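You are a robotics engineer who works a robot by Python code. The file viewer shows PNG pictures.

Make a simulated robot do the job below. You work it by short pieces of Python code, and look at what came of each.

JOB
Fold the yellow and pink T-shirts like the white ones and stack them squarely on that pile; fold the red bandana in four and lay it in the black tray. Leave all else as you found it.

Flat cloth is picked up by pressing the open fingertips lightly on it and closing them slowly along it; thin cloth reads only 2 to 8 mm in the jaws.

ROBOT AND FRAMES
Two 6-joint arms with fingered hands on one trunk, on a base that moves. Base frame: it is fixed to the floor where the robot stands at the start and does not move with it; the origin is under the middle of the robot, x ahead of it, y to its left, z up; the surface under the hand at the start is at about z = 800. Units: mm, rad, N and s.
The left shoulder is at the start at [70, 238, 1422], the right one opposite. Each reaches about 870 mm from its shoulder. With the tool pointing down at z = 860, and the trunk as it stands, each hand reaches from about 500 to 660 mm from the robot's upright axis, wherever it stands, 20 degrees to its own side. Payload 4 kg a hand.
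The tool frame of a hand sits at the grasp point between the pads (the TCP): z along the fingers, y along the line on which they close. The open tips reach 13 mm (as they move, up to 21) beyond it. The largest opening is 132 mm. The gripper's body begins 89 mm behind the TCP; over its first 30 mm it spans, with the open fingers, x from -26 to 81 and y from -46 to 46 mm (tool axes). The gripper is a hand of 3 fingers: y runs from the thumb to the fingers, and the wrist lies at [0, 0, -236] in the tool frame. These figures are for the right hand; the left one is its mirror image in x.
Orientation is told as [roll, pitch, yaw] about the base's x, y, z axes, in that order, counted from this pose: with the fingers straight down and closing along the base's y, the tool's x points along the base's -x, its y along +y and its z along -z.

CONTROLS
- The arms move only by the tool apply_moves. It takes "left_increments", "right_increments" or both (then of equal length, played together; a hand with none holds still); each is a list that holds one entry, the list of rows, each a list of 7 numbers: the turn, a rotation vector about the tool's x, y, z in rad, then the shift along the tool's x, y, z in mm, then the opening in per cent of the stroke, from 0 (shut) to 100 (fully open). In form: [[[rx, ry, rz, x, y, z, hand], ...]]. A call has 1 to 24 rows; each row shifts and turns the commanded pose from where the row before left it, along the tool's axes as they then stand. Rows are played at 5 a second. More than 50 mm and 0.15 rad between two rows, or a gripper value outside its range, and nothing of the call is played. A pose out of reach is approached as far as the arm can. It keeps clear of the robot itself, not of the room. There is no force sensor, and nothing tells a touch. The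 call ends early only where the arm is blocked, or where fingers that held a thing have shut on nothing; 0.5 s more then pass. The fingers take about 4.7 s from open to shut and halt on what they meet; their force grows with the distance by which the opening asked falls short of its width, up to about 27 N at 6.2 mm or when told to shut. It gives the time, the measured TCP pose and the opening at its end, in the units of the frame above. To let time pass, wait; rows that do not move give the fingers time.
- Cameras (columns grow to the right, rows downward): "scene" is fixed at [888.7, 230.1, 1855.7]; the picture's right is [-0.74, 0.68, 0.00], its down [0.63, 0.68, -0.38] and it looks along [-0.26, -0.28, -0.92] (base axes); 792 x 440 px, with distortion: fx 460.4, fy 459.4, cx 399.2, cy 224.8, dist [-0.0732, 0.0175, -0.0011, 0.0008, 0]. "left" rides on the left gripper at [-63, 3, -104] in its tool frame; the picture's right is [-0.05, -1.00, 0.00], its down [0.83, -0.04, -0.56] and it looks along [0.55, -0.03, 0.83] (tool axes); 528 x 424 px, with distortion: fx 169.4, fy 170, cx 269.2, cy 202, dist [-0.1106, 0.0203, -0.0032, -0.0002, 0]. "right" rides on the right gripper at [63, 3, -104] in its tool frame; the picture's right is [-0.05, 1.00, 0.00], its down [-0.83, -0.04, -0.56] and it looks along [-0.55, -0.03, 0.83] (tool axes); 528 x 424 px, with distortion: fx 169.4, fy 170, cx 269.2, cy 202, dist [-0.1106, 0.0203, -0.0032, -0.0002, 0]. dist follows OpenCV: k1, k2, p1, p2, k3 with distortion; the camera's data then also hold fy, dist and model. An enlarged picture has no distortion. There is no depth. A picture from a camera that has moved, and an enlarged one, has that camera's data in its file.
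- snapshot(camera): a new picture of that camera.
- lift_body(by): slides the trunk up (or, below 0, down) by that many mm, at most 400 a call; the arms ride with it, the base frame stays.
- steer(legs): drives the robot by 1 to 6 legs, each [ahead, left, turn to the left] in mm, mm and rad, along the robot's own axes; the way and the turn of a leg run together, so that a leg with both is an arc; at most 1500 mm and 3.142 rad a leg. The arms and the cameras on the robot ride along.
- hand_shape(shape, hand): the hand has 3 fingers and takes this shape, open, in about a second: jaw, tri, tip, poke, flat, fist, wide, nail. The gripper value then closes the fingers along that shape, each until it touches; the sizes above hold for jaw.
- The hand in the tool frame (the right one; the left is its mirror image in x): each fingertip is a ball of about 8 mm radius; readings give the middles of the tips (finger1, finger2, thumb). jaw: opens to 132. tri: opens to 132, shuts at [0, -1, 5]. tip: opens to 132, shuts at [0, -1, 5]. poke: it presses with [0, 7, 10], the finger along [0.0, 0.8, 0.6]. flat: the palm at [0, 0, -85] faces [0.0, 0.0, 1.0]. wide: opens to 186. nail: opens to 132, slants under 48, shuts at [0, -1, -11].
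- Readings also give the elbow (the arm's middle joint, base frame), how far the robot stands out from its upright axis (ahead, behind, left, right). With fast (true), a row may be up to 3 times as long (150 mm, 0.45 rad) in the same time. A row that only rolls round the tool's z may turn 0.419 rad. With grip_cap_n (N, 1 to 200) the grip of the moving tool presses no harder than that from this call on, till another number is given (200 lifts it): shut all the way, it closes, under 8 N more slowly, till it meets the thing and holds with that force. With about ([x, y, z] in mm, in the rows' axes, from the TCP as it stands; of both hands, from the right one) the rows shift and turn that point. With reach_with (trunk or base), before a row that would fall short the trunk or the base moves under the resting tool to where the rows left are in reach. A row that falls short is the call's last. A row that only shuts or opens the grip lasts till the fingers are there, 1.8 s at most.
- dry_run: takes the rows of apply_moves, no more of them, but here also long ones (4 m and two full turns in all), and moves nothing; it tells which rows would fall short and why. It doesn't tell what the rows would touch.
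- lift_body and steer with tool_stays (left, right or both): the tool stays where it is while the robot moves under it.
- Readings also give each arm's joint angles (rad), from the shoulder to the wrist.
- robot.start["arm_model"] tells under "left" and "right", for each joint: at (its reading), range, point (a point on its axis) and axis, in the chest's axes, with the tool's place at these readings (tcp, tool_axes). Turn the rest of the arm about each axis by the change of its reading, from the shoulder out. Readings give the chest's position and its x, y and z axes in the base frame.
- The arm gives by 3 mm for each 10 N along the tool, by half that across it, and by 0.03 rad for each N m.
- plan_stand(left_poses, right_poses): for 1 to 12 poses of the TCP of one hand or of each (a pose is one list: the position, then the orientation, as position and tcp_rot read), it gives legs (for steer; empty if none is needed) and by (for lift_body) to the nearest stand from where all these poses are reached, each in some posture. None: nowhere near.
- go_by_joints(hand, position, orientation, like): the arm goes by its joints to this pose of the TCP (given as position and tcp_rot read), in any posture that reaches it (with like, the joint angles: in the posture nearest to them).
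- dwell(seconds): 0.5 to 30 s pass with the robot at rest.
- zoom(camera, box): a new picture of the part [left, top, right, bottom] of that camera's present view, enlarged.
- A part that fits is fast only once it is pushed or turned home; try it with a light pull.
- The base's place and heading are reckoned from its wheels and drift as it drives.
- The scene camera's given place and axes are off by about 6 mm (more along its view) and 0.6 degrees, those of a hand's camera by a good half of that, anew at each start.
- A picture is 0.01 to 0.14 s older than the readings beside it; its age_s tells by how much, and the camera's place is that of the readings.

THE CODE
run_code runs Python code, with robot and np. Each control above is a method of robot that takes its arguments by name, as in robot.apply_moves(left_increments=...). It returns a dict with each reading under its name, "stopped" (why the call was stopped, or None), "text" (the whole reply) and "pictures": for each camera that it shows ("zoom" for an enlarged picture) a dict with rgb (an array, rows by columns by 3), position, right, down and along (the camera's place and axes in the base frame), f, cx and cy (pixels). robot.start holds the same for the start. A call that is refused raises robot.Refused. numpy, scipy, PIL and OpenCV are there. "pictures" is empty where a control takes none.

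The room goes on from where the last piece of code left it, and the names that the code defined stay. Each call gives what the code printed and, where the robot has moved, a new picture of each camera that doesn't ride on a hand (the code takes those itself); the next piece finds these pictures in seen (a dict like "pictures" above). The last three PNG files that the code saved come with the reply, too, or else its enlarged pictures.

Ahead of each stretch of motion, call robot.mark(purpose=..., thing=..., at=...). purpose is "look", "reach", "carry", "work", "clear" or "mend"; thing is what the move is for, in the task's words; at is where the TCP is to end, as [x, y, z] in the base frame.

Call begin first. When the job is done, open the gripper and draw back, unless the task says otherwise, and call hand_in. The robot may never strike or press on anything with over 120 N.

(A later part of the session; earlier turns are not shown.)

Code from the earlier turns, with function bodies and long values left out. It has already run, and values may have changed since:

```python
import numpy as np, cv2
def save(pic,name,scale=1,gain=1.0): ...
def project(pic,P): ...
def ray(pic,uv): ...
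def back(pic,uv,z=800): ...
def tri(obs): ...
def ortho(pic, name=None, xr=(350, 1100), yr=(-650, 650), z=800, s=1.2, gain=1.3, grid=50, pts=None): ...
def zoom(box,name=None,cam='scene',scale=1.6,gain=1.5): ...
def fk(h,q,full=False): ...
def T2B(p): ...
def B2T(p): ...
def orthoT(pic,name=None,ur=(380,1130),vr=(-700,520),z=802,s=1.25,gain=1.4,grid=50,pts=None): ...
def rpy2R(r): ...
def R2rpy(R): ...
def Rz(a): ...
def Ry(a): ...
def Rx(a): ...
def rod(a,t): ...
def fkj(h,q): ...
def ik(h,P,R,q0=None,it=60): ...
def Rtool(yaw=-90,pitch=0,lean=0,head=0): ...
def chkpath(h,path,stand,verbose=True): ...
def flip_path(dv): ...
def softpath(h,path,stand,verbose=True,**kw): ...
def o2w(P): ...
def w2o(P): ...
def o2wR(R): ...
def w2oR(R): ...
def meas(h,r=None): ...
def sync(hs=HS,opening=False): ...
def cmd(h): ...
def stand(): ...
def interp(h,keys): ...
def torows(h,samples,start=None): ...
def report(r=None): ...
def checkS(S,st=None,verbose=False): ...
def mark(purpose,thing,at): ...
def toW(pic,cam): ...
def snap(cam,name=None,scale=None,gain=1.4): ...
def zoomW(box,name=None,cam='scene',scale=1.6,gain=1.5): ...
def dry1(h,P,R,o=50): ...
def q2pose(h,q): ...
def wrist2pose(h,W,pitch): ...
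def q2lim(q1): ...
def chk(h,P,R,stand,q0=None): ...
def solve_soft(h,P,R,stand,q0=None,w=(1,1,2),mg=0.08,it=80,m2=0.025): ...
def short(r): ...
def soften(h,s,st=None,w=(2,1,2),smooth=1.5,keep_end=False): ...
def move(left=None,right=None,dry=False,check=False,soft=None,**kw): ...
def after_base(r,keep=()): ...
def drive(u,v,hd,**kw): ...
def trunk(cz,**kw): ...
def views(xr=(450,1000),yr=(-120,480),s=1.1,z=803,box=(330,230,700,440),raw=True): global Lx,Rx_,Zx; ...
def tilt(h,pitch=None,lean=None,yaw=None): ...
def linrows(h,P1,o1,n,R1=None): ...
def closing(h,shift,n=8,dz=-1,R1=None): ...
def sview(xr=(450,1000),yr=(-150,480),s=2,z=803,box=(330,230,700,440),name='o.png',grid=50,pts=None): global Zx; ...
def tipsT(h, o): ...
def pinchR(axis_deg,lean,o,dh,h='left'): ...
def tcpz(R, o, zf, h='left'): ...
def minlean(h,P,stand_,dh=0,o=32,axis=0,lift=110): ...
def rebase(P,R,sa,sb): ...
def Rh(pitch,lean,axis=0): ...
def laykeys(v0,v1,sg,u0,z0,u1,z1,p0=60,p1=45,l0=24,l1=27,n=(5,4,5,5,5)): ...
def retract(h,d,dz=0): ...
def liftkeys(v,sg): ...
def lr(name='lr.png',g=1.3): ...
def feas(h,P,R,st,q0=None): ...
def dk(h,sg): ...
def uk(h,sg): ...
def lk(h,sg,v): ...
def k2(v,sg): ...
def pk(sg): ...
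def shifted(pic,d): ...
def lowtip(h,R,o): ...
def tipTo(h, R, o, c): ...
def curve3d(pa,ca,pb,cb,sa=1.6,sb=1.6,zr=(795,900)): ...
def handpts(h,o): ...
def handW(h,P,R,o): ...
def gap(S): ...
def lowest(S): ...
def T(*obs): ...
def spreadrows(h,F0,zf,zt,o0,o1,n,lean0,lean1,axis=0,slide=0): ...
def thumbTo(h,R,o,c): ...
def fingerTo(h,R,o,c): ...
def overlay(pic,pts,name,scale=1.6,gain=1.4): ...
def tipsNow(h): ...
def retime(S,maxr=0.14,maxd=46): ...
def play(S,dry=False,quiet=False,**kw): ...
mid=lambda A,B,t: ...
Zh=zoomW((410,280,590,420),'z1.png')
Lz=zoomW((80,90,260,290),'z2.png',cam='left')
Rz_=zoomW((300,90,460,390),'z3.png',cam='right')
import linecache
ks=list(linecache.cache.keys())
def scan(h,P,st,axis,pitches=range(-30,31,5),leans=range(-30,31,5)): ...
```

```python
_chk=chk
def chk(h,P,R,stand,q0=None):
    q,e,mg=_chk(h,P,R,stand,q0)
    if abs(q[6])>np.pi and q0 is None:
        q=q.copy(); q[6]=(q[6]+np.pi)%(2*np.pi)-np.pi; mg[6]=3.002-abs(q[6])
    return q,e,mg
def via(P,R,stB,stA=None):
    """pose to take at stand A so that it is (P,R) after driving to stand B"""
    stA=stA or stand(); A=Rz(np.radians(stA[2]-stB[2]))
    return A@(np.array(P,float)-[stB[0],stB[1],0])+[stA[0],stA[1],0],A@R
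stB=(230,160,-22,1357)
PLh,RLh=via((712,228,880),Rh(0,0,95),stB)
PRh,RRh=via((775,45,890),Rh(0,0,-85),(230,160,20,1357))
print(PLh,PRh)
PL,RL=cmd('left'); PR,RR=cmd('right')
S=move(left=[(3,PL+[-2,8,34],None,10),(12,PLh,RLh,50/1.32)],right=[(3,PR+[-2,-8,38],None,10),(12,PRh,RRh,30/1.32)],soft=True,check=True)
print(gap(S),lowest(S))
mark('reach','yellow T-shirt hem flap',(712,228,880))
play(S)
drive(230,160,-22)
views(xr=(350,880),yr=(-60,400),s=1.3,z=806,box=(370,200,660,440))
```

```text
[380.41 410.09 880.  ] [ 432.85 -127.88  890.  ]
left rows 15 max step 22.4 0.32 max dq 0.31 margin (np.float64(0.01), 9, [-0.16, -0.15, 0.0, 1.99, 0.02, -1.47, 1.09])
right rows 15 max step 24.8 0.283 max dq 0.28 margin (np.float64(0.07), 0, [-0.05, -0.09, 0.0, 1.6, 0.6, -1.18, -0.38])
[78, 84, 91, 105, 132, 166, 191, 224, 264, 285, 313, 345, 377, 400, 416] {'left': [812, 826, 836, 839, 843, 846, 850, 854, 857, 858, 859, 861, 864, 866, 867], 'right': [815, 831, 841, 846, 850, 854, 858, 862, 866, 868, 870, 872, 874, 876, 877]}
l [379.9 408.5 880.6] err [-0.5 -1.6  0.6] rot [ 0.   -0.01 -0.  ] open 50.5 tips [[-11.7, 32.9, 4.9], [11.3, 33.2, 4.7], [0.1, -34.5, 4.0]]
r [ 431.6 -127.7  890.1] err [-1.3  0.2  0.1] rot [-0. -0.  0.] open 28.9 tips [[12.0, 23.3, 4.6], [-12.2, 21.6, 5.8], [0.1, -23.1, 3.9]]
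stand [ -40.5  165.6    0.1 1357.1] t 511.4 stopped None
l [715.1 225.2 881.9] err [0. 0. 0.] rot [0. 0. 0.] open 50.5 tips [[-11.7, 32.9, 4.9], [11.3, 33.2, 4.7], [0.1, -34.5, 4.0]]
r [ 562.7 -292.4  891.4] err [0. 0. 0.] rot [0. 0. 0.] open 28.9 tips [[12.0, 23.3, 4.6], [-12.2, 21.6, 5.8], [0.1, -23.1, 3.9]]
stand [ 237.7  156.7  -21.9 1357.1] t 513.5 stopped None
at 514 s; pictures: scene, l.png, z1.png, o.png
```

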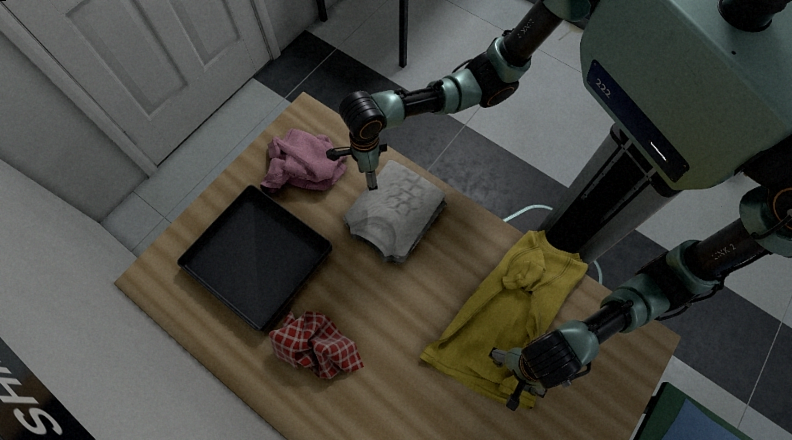

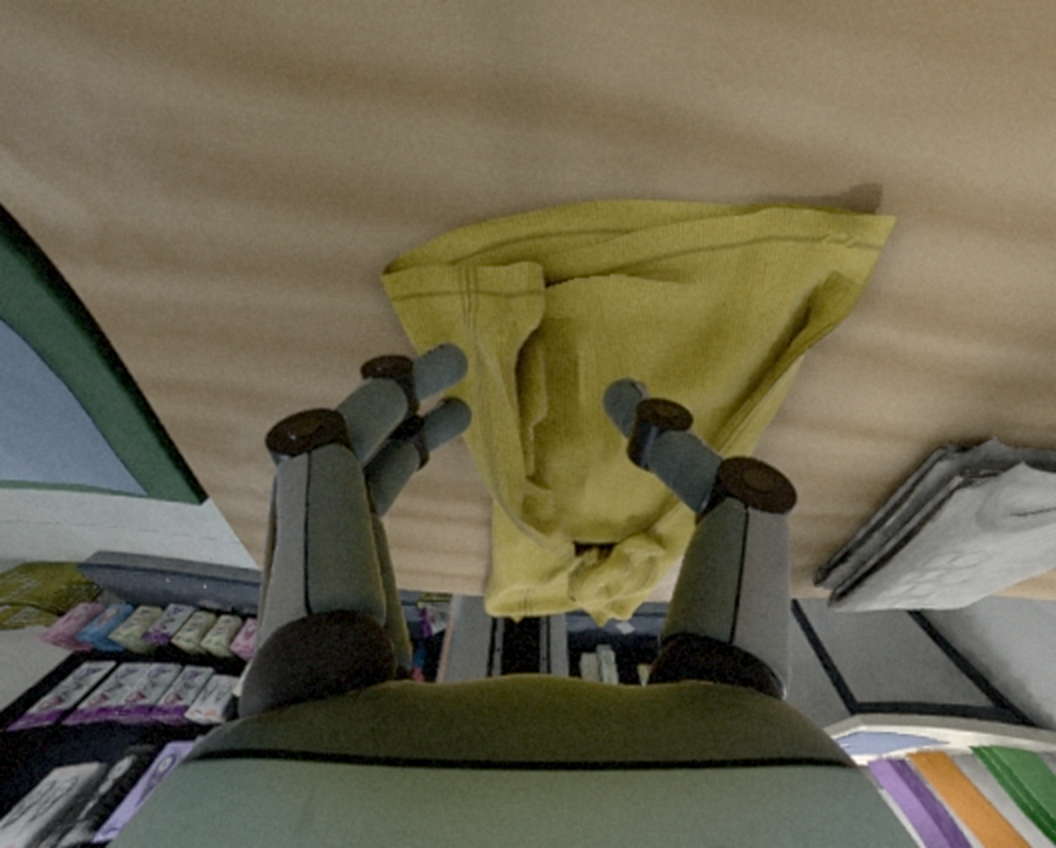

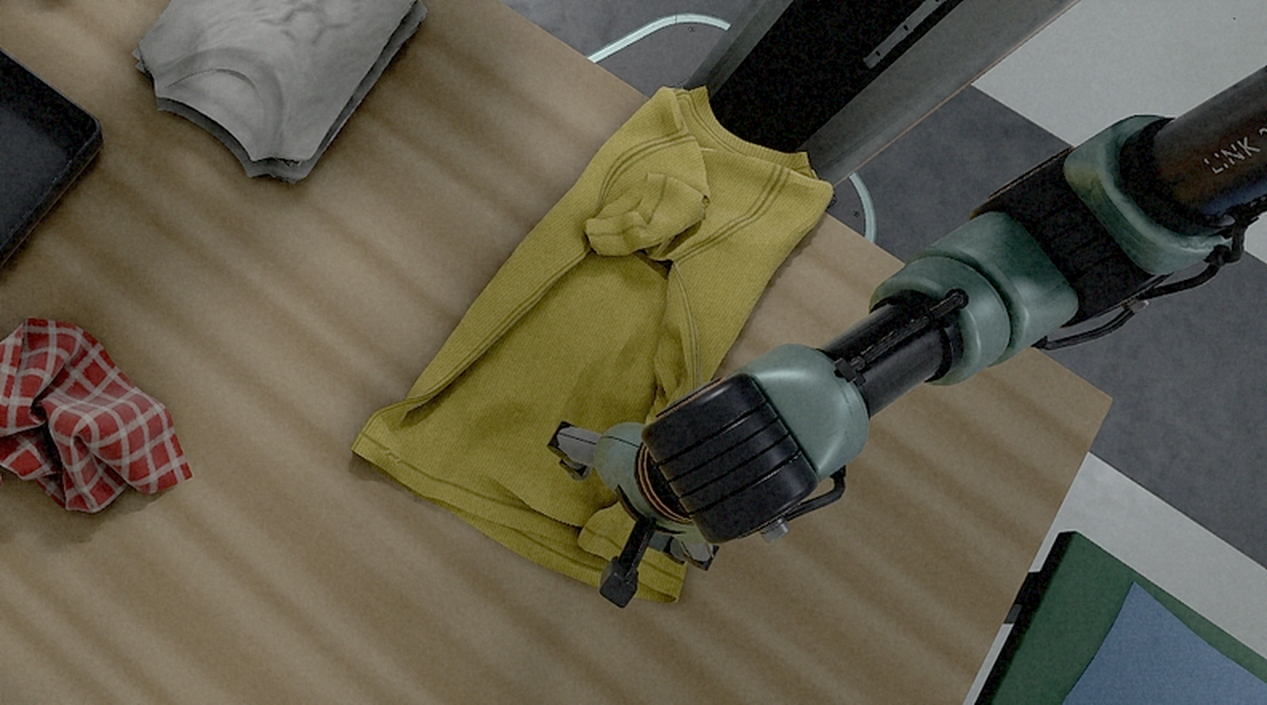

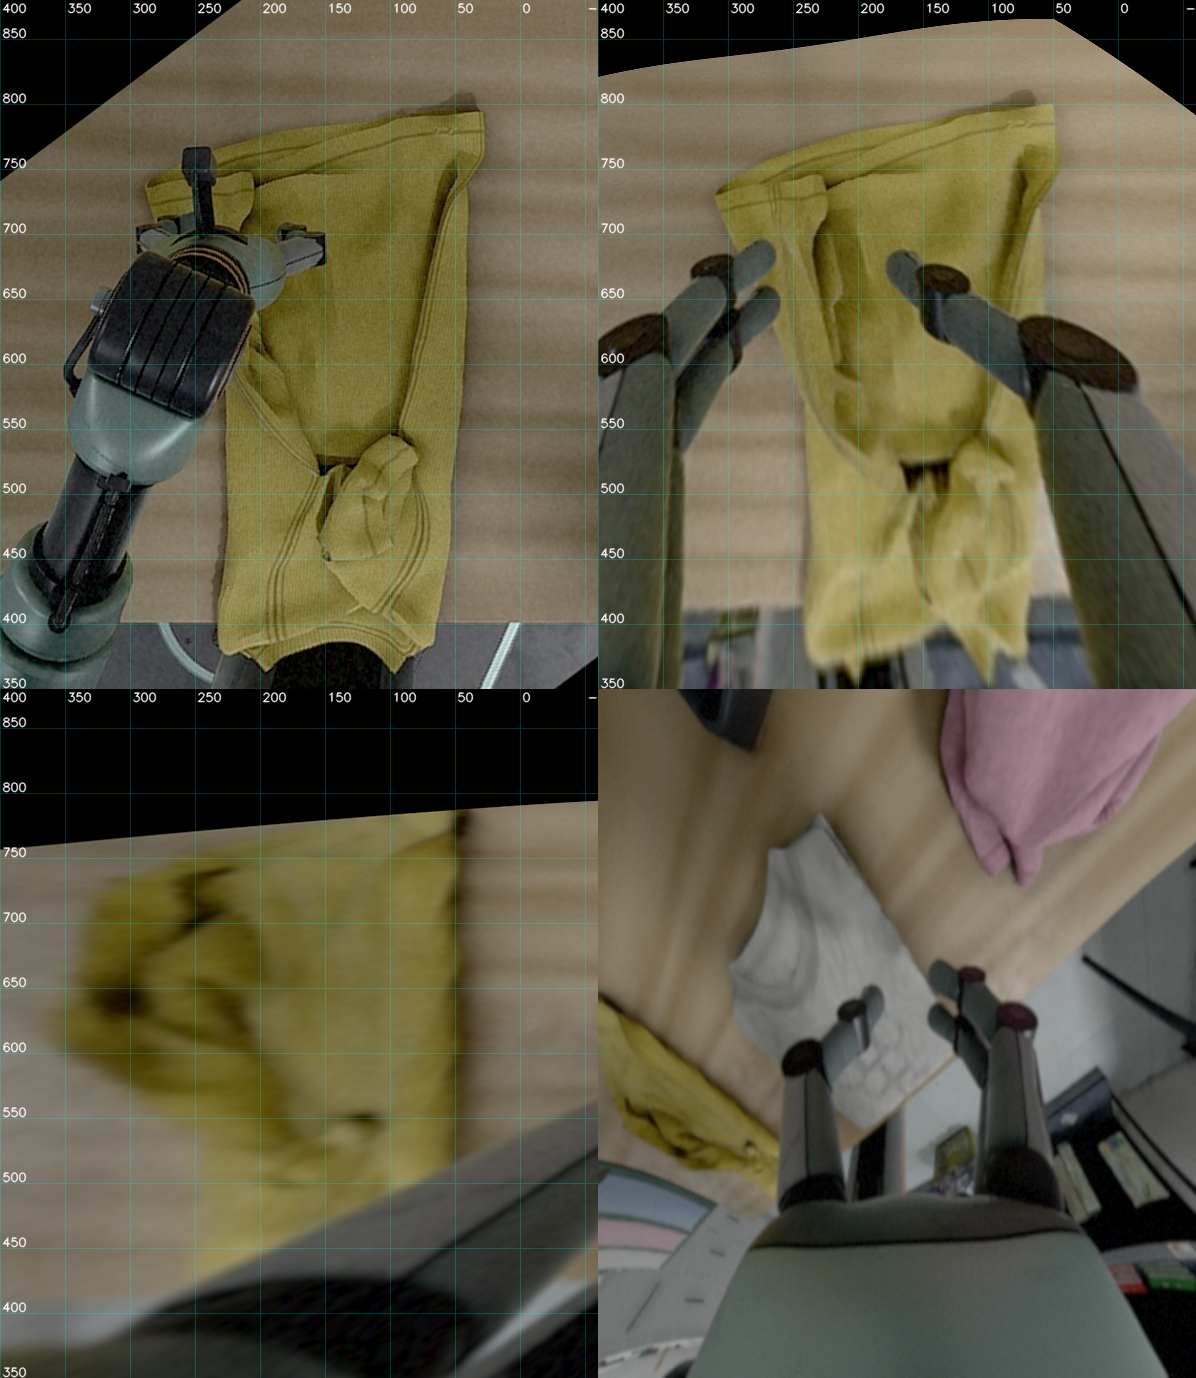

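```python
ZL=zoomW((170,80,350,260),'zl.png','left')
```

```text
at 514 s; pictures: zl.png
```

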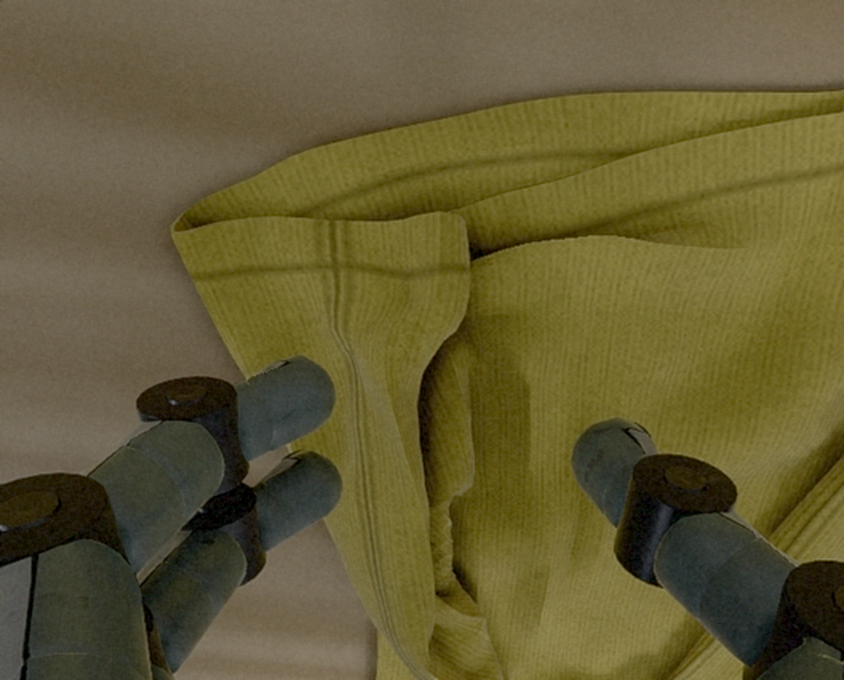

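```python
RLg,p=pinchR(96,0,40,3); PLg=thumbTo('left',RLg,40,(721,207,805)); print(p,PLg,(PLg+tipsT('left',40)@RLg.T).round())
overlay(ZL,PLg+tipsT('left',40)@RLg.T,'zl.png')
mark('reach','yellow T-shirt hem flap',PLg)
move(left=[(3,PLg+[0,0,30],RLg,40/1.32),(4,PLg,RLg,None)],soft=True)
Lx=snap('left','l0.png')
play({'left':closing('left',(1,-7),9,dz=0)})
Lx=snap('left','l.png')
```

```text
4.531301650021819 [718.04 235.17 818.86] [[703. 262. 816.]
 [727. 265. 816.]
 [721. 207. 813.]]
left rows 7 max step 13.8 0.037 max dq 0.05 margin (np.float64(0.11), 0, [0.03, 0.01, 0.0, 1.86, -0.02, -1.9, 2.04])
l [719.8 234.4 818.2] err [ 1.7 -0.7 -0.7] rot [0.01 0.   0.  ] open 40.0 tips [[-11.9, 28.0, 5.3], [12.9, 27.2, 4.9], [0.4, -28.9, 3.8]]
r [ 565.6 -293.2  890.4] err [ 2.9 -0.8 -1. ] rot [ 0.  0. -0.] open 28.9 tips [[12.0, 23.3, 4.6], [-12.2, 21.6, 5.8], [0.1, -23.1, 3.9]]
stand [ 238.   156.7  -21.9 1357.1] t 515.4 stopped None
l [720.8 227.9 818.3] err [ 1.8 -0.2 -0.6] rot [0.01 0.   0.  ] open 6.2 tips [[-11.9, 7.9, 4.5], [11.8, 6.7, 3.9], [-0.1, -7.4, 2.0]]
r [ 565.7 -293.1  890.3] err [ 3.  -0.8 -1.1] rot [ 0.  0. -0.] open 28.9 tips [[12.0, 23.3, 4.6], [-12.2, 21.6, 5.8], [0.1, -23.1, 3.9]]
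stand [ 238.   156.7  -21.9 1357.1] t 519.0 stopped None
at 519 s; pictures: scene, zl.png, l0.png, l.png
```

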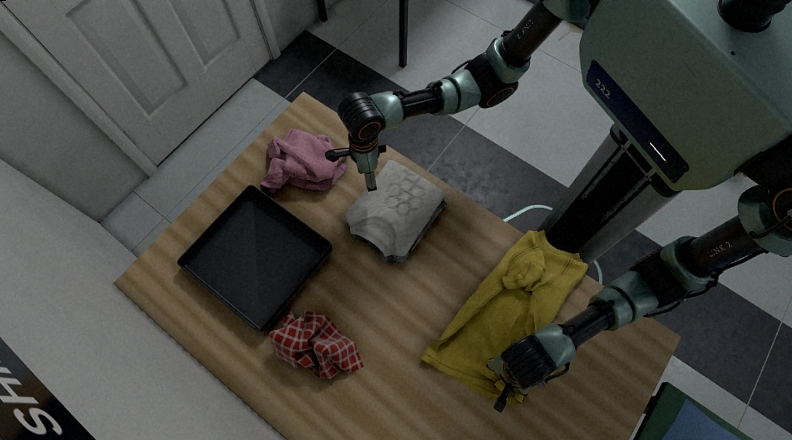

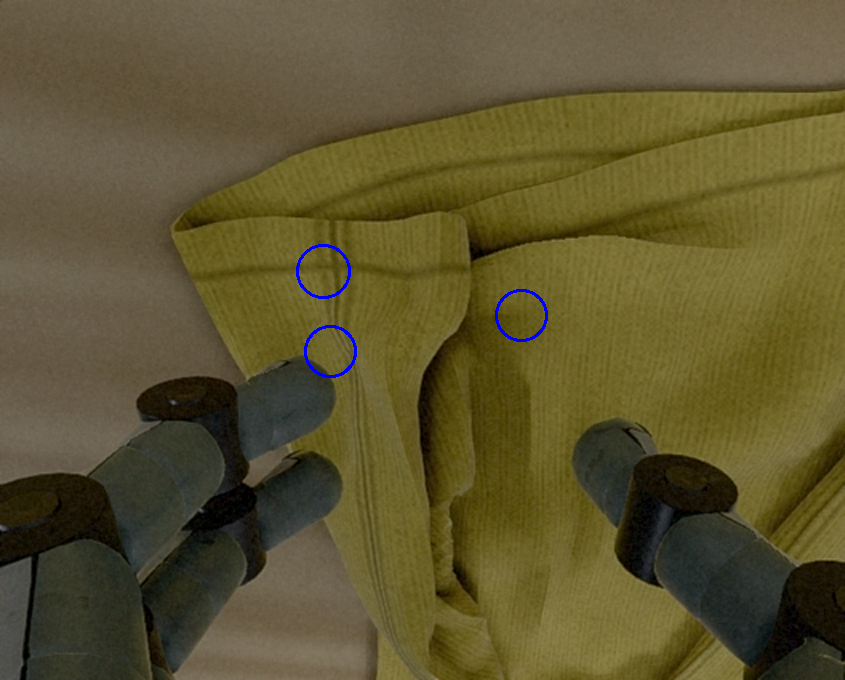

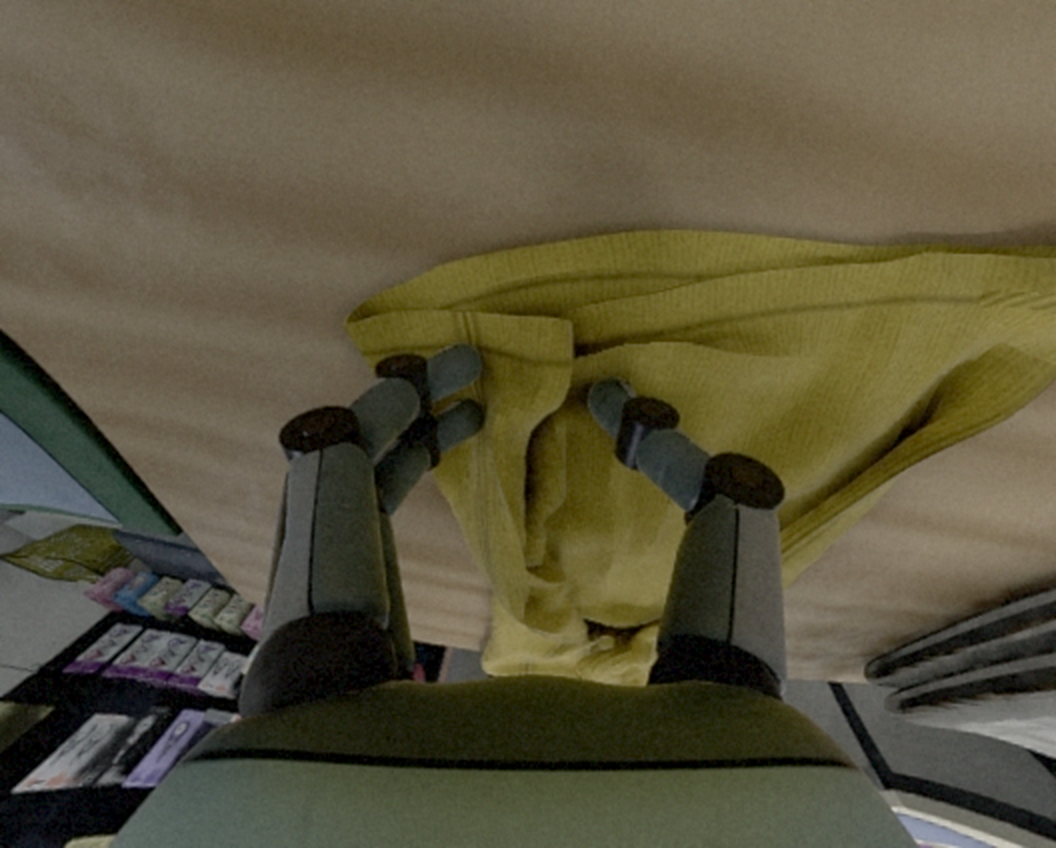

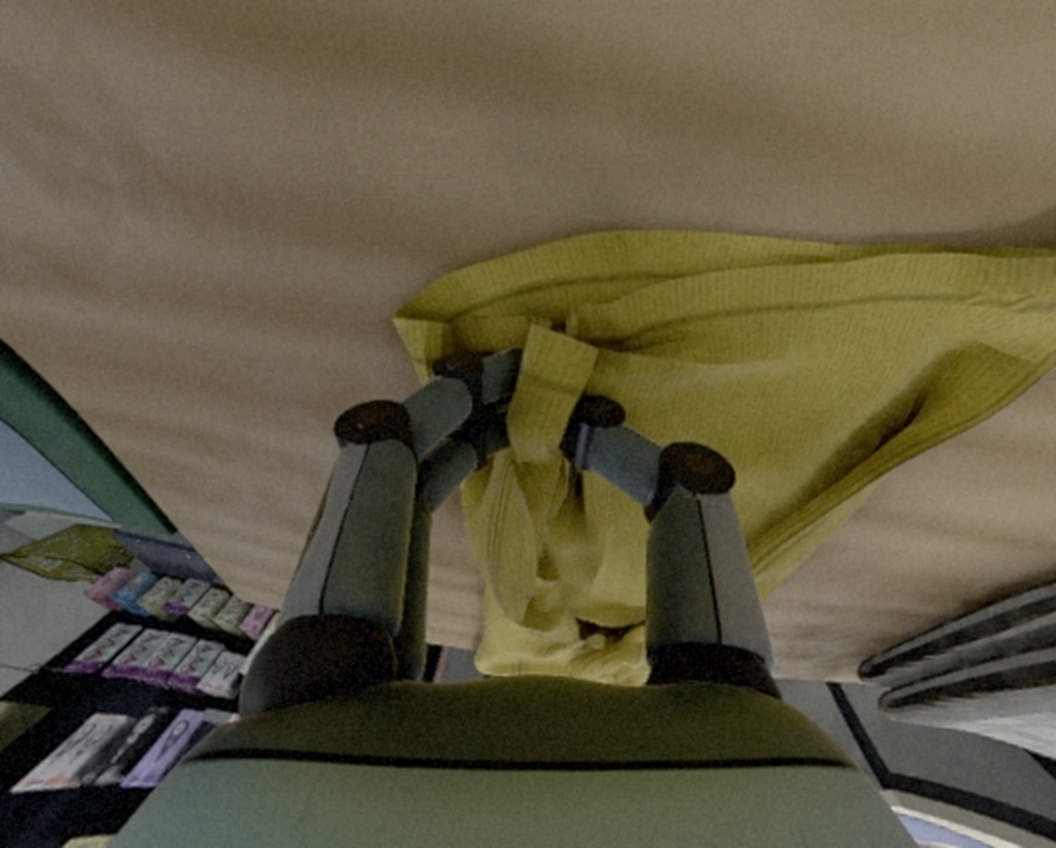

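```python
PL,RL=cmd('left')
R1=Rh(-6,2,96)
mark('work','yellow T-shirt hem flap',(731,160,824))
S=move(left=[(3,(722,214,842),RL,0),(4,(727,184,845),Rh(-2,0,96),0),(4,(731,160,826),R1,0)],soft=True,check=True); play(S)
views(xr=(350,880),yr=(-60,400),s=1.3,z=806,box=(370,200,660,440))
```

```text
left rows 11 max step 11.4 0.038 max dq 0.04 margin (np.float64(0.08), 3, [0.08, -0.08, 0.0, 1.71, -0.14, -1.81, 2.03])
l [733.3 159.6 825.7] err [ 2.3 -0.4 -0.3] rot [ 0. -0.  0.] open 6.2 tips [[-11.9, 7.9, 4.5], [11.8, 6.7, 3.9], [-0.1, -7.4, 2.0]]
r [ 565.7 -293.3  890.3] err [ 3.  -1.  -1.1] rot [ 0.  0. -0.] open 28.9 tips [[12.0, 23.3, 4.6], [-12.2, 21.6, 5.8], [0.1, -23.1, 3.9]]
stand [ 238.   156.7  -21.9 1357.1] t 521.6 stopped None
at 522 s; pictures: scene, l.png, z1.png, o.png
```

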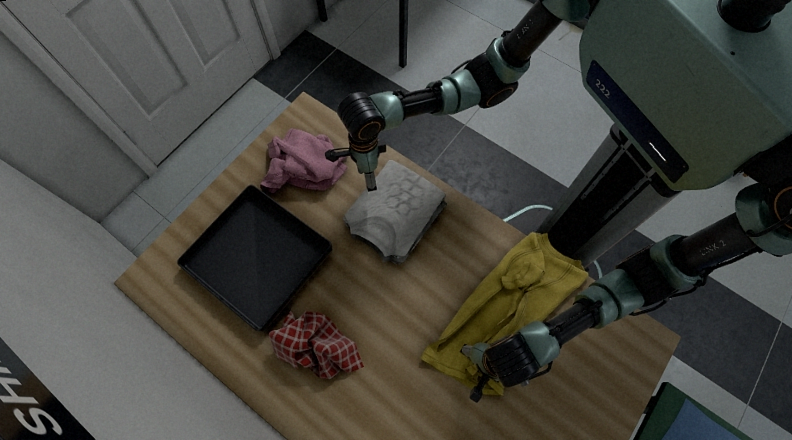

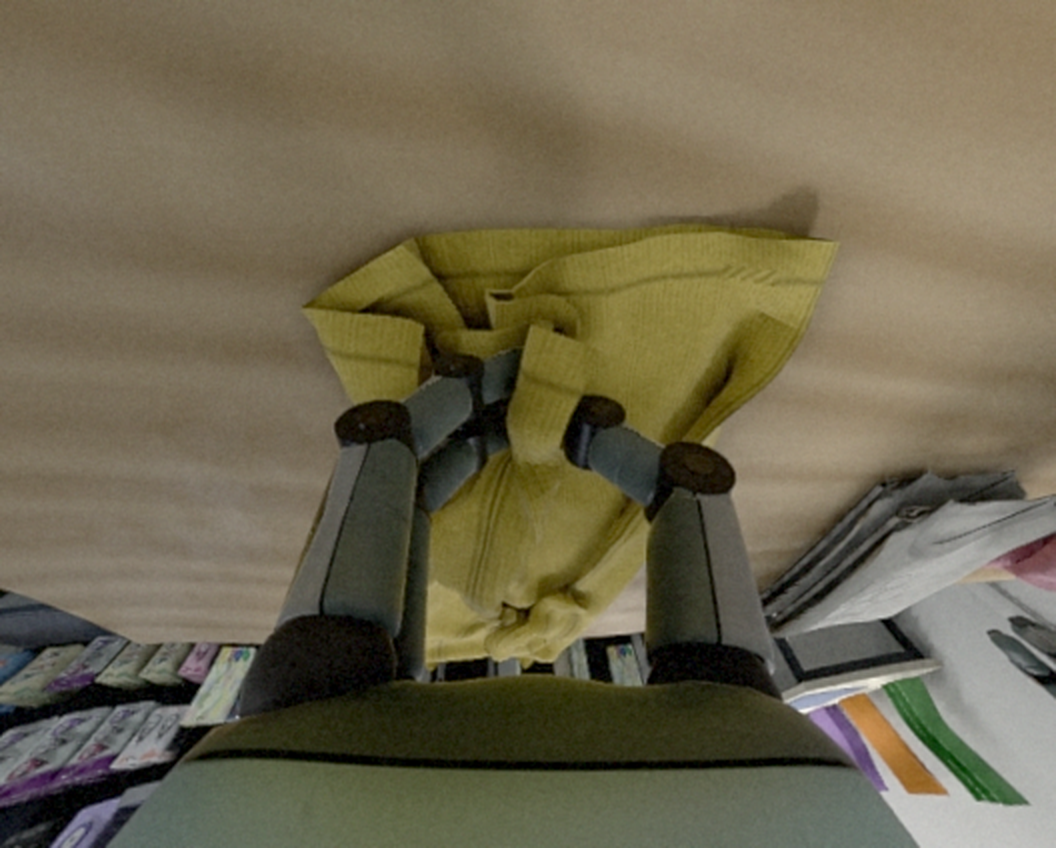

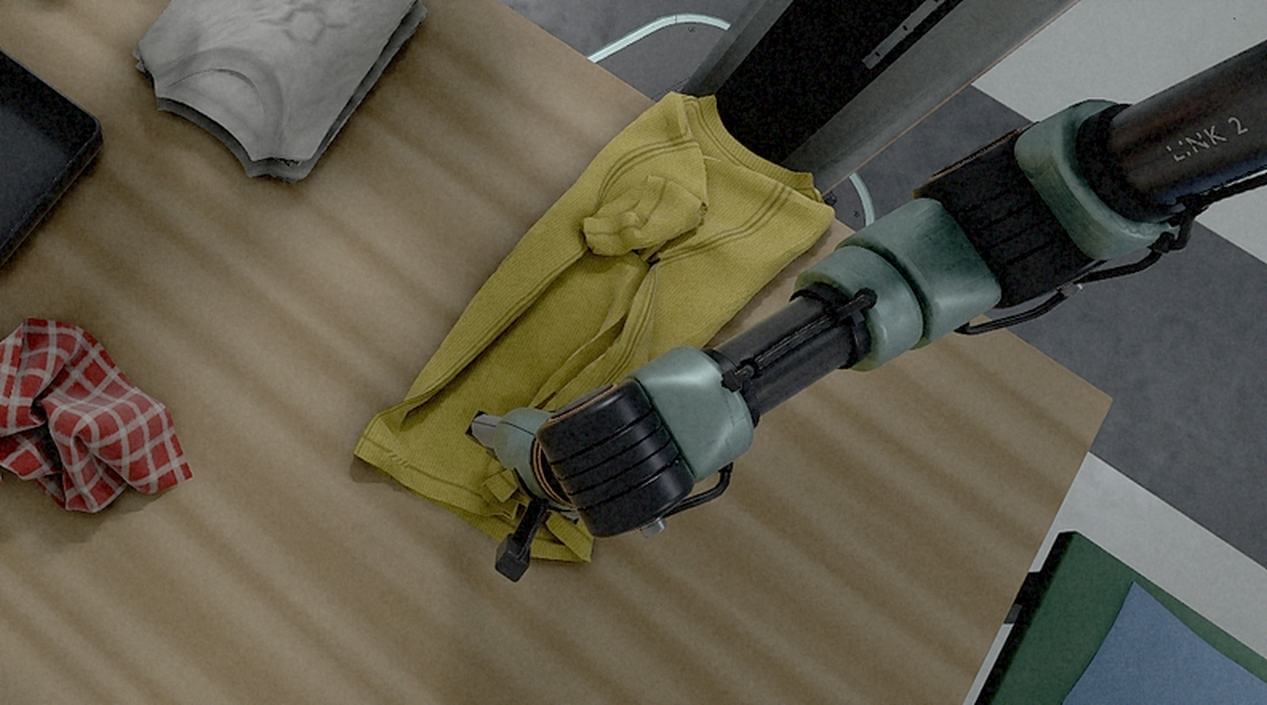

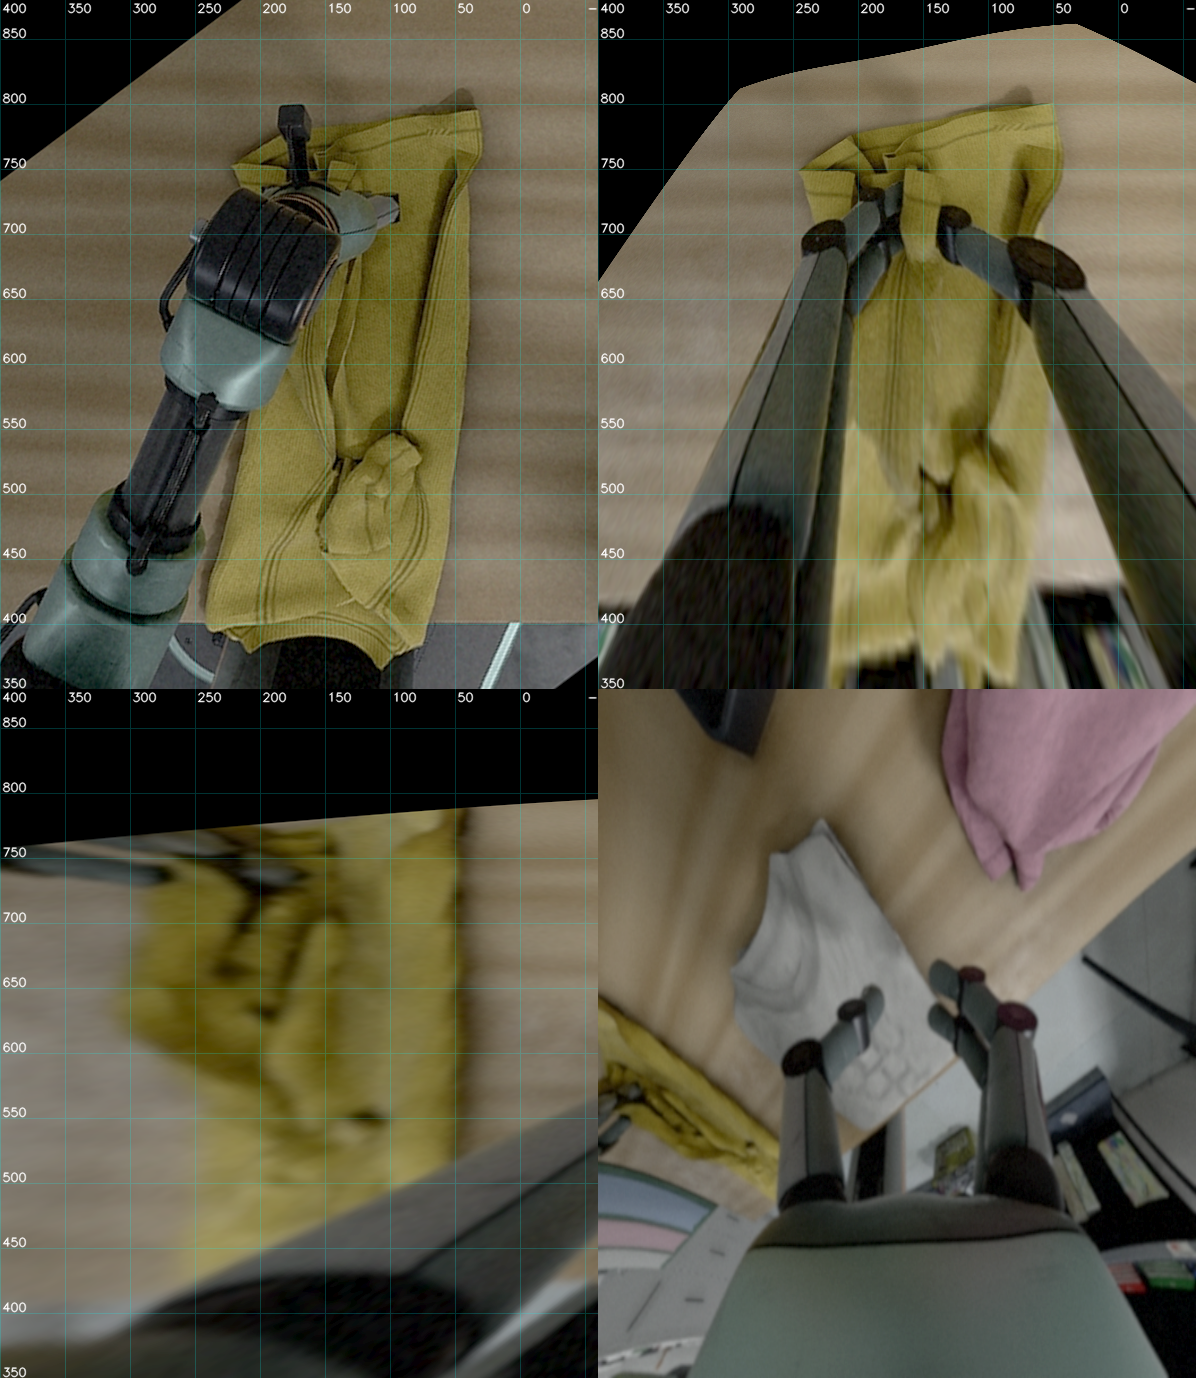

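```python
ZL=zoomW((140,90,320,240),'zl.png','left'); ZS=zoomW((450,355,530,415),'zs.png','scene')
```

```text
at 522 s; pictures: zl.png, zs.png
```

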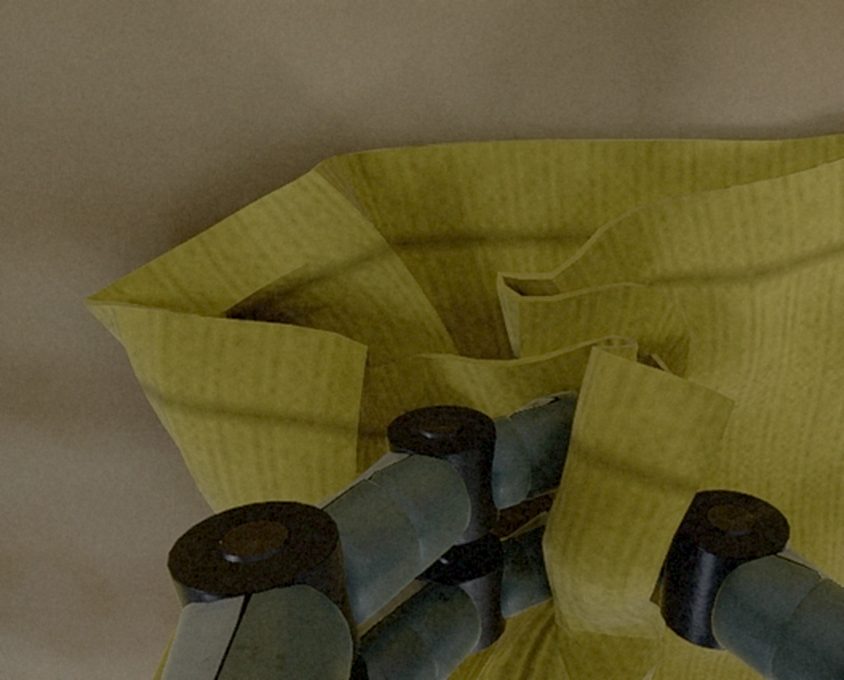

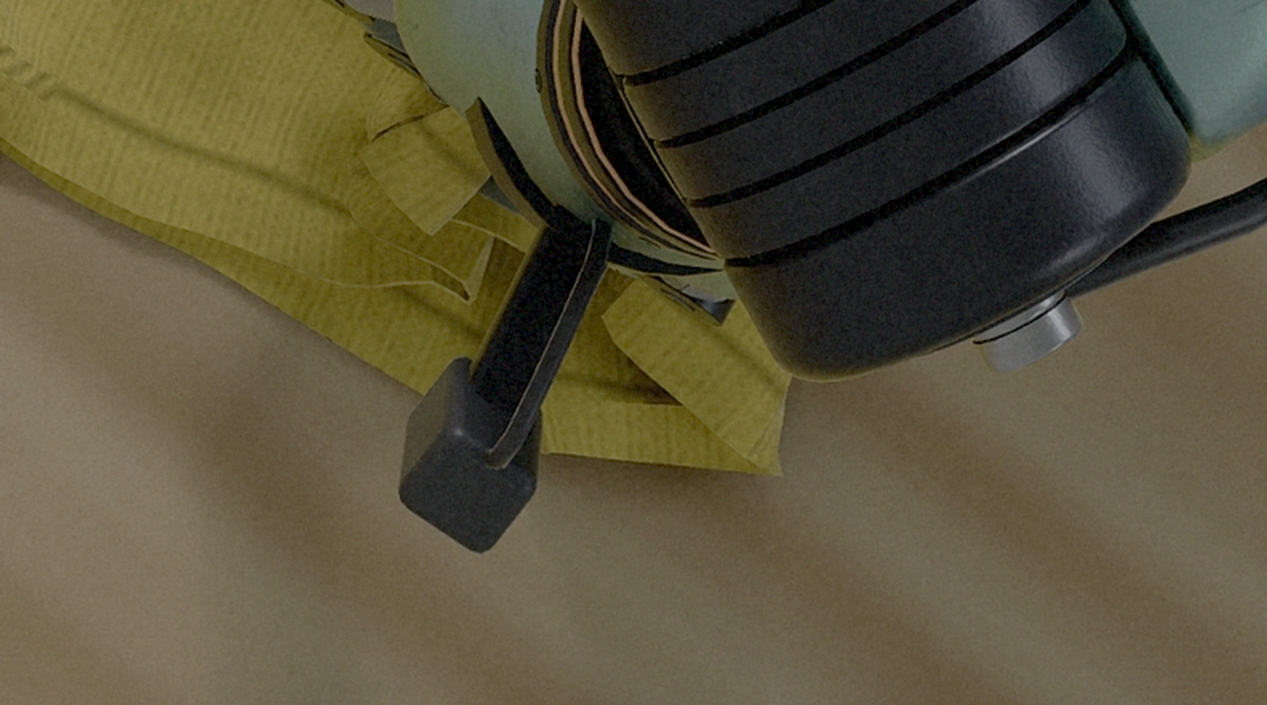

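```python
PL,RL=cmd('left')
PLh,RLh=via((745,225,900),Rh(0,-30,5),(238,157,0,1357))
S=move(left=[(2,PL+[0,-3,-5],None,0),(4,PL+[0,-14,-4],None,24),(4,PL+[0,-16,38],None,30),(9,PLh,RLh,28)],soft=True,check=True)
print(lowest(S),gap(S))
mark('clear','yellow T-shirt hem flap',PLh)
play(S)
mark('reach','yellow T-shirt hem flap',(778,48,890))
drive(238,157,20)
views(xr=(350,880),yr=(-60,400),s=1.3,z=806,box=(370,200,660,440))
ZR=zoomW((170,80,350,260),'zr.png','right')
```

```text
left rows 19 max step 18.1 0.343 max dq 0.32 margin (np.float64(0.02), 13, [0.13, -0.14, 0.0, 1.74, 0.14, -1.73, 1.37])
{'left': [809, 806, 806, 806, 806, 806, 812, 824, 838, 847, 853, 858, 861, 864, 867, 871, 876, 879, 881]} [386, 385, 382, 377, 371, 367, 365, 363, 360, 359, 354, 344, 332, 323, 318, 314, 306, 299, 294]
l [735.5  30.5 899.2] err [ 1.7 -0.3 -0.8] rot [0. 0. 0.] open 35.6 tips [[-12.6, 27.6, 4.8], [12.4, 26.8, 5.6], [-0.6, -28.0, 4.9]]
r [ 565.7 -293.3  890.2] err [ 3.  -1.  -1.2] rot [ 0.  0. -0.] open 28.9 tips [[12.0, 23.3, 4.6], [-12.2, 21.6, 5.8], [0.1, -23.1, 3.9]]
stand [ 238.   156.7  -21.9 1357.1] t 532.6 stopped None
l [690.2 398.8 899.2] err [0. 0. 0.] rot [0. 0. 0.] open 35.6 tips [[-12.6, 27.6, 4.8], [12.4, 26.8, 5.6], [-0.6, -28.0, 4.9]]
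r [781.1  45.1 890.1] err [0. 0. 0.] rot [0. 0. 0.] open 28.9 tips [[12.0, 23.3, 4.6], [-12.2, 21.6, 5.8], [0.1, -23.1, 3.9]]
stand [ 237.3  154.5   20.3 1357.1] t 534.9 stopped None
at 535 s; pictures: scene, z1.png, o.png, zr.png
```

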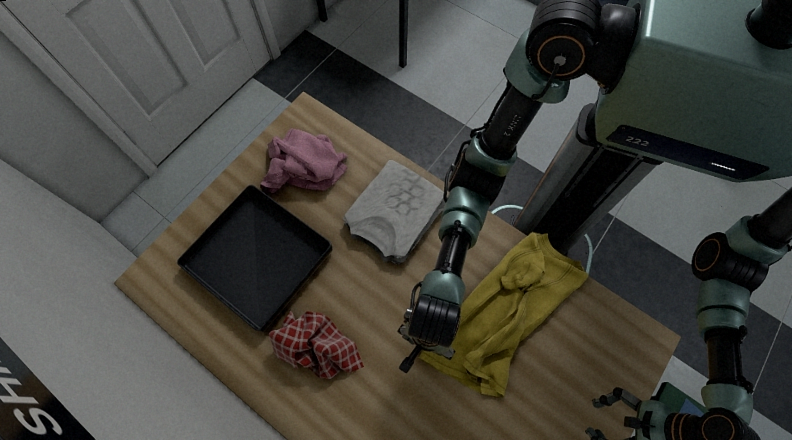

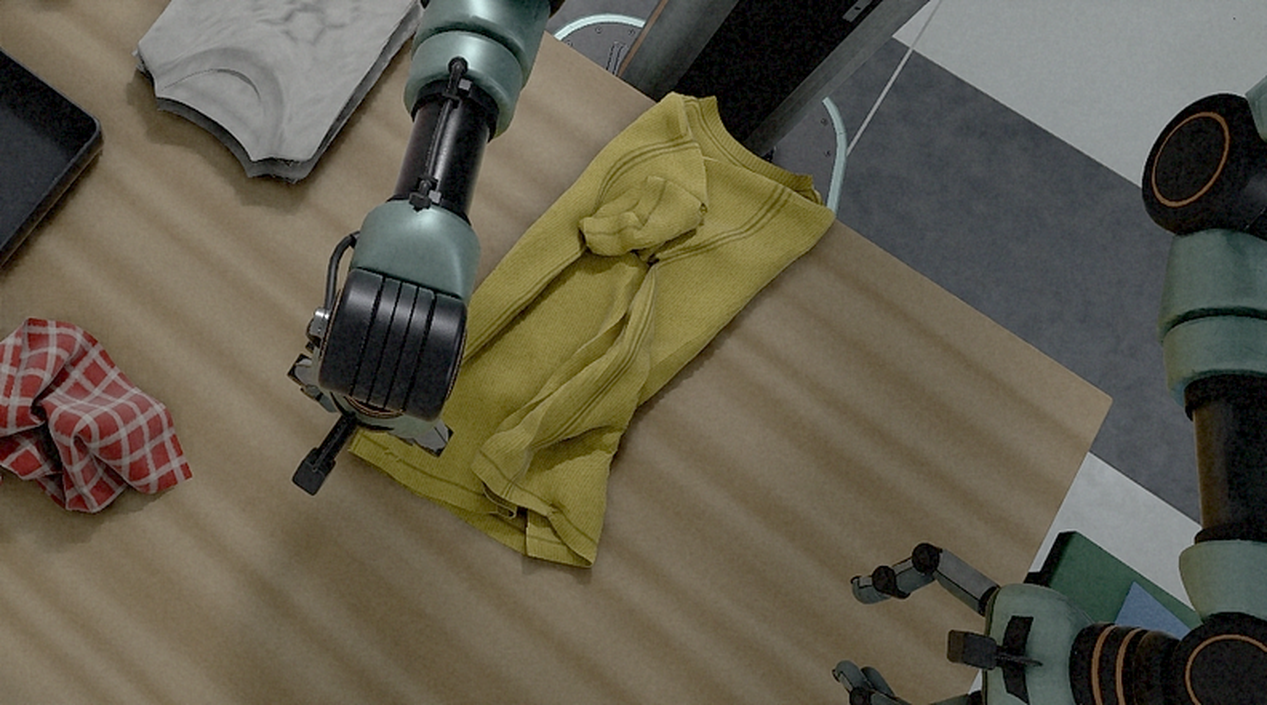

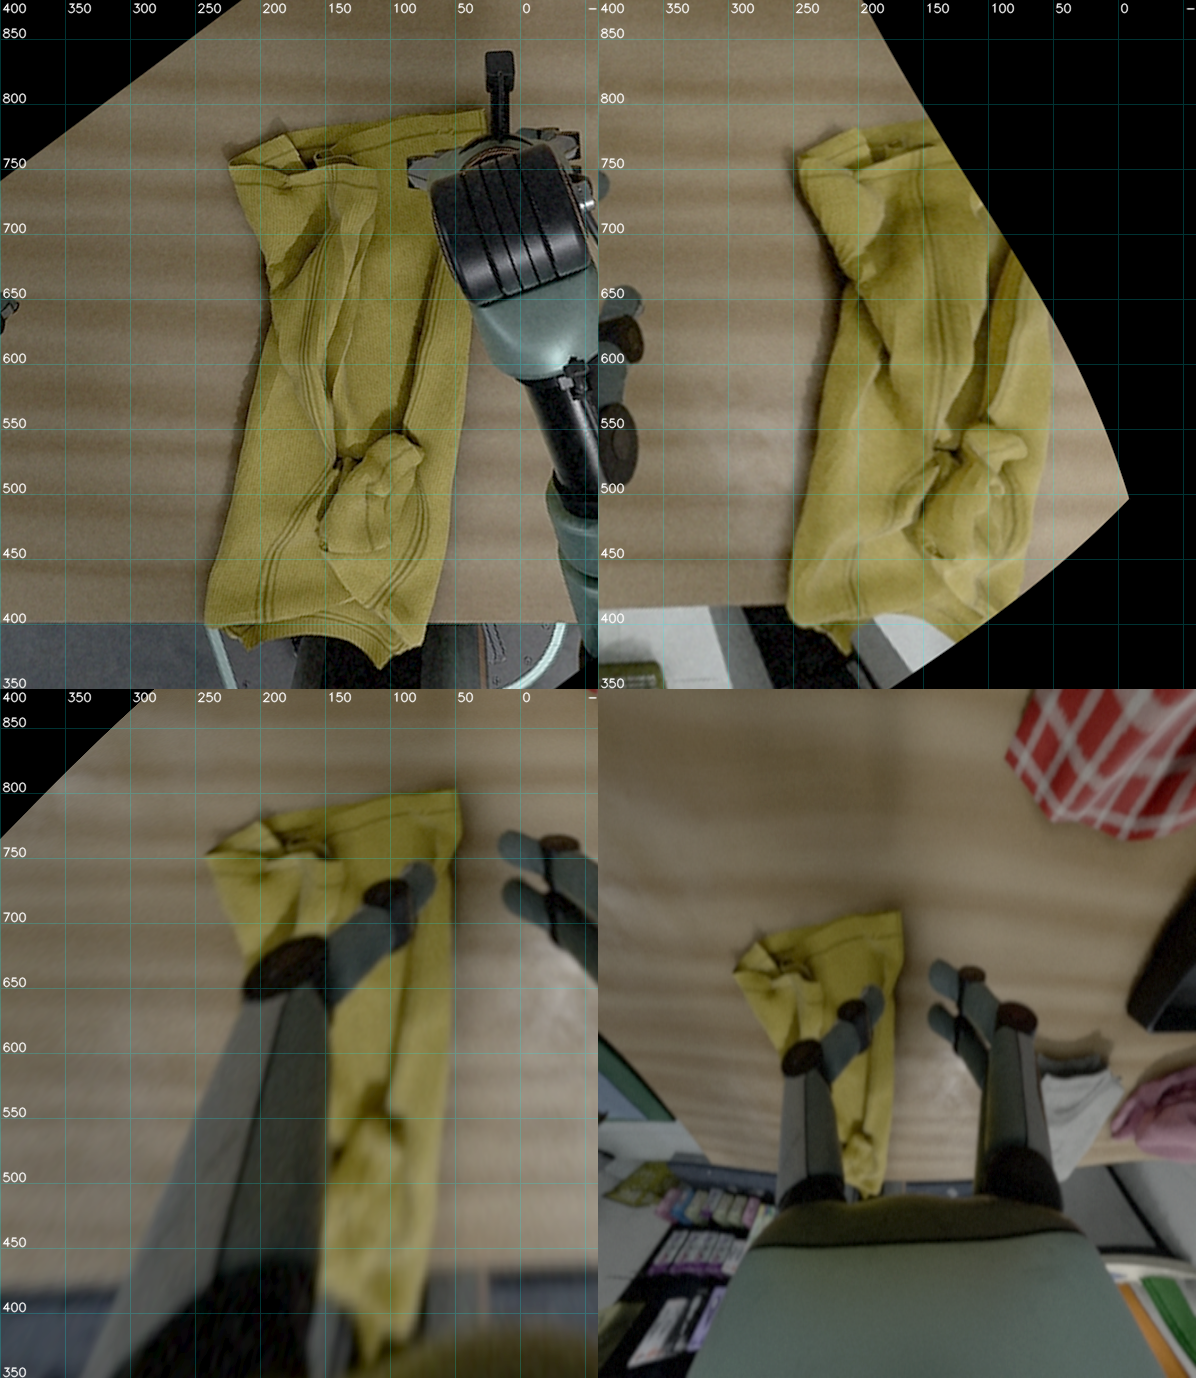

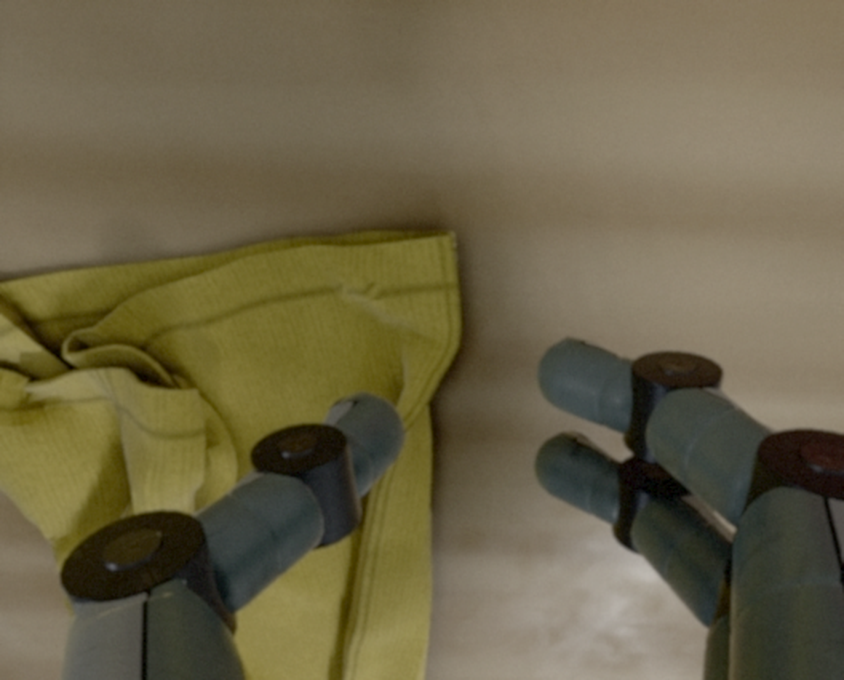

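```python
Zs=shifted(Zh,(4,14,0))
curve3d(Zs,[(231,381),(255,345),(275,318),(325,299),(360,287),(420,240)],Lz,[(262,185),(266,160),(276,146),(281,141),(292,152),(340,147),(400,138),(480,120)])
T((Zs,(231,381)),(Rz_,(497,300)))
T((ZR,(455,233)),(Rz_,(500,298)))
```

```text
[798.  43. 802.] 0.1
[780.  43. 808.] 7.0
[762.  43. 795.] 11.1
[742.  56. 795.] 3.2
[728.  66. 800.] 0.2
[694.  77. 804.] 0.1
[799.  50. 804.] [[6.7, 5.9], [0.2, 4.3]]
[803.  53. 805.] [[-10.7, -1.3], [0.1, 3.5]]
at 535 s; pictures: none, as the robot has not moved
```

```python
RRg,p=pinchR(-88,0,28,-0.5,'right'); PRg=thumbTo('right',RRg,28,(769,80,801.5)); print(p,PRg,(PRg+tipsT('right',28)@RRg.T).round())
overlay(ZR,PRg+tipsT('right',28)@RRg.T-[0,0,6],'zr.png')
mark('reach','yellow T-shirt hem corner',PRg)
move(right=[(4,PRg+[0,-2,28],RRg,28/1.32),(4,PRg,RRg,None)],soft=True)
Rx_=snap('right','r0.png')
play({'right':closing('right',(0,-8),8,dz=-1.5)})
Rx_=snap('right','r.png')
```

```text
1.2757062346671857 [769.79  57.4  813.6 ] [[783.  36. 809.]
 [759.  35. 809.]
 [769.  80. 810.]]
right rows 8 max step 15.3 0.022 max dq 0.04 margin (np.float64(0.14), 0, [0.19, 0.16, 0.0, 1.67, 0.15, -1.87, 1.86])
l [689.9 397.9 899.5] err [-0.3 -0.9  0.3] rot [ 0.  0. -0.] open 35.6 tips [[-12.6, 27.6, 4.8], [12.4, 26.8, 5.6], [-0.6, -28.0, 4.9]]
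r [769.8  57.6 815.7] err [0.  0.2 2.1] rot [0. 0. 0.] open 29.2 tips [[12.0, 23.3, 4.6], [-12.2, 21.6, 5.8], [-0.2, -22.1, 4.0]]
stand [ 237.3  154.5   20.3 1357.2] t 536.8 stopped None
l [690.6 397.9 899.3] err [ 0.4 -0.9  0.1] rot [0. 0. 0.] open 35.6 tips [[-12.6, 27.6, 4.8], [12.4, 26.8, 5.6], [-0.6, -28.0, 4.9]]
r [770.3  48.8 812.9] err [ 0.5 -0.6  0.8] rot [-0.  0.  0.] open 7.6 tips [[11.7, 8.2, 3.2], [-12.0, 6.8, 3.3], [0.0, -4.0, -0.7]]
stand [ 237.3  154.5   20.3 1357.1] t 539.0 stopped None
at 539 s; pictures: scene, zr.png, r0.png, r.png
```

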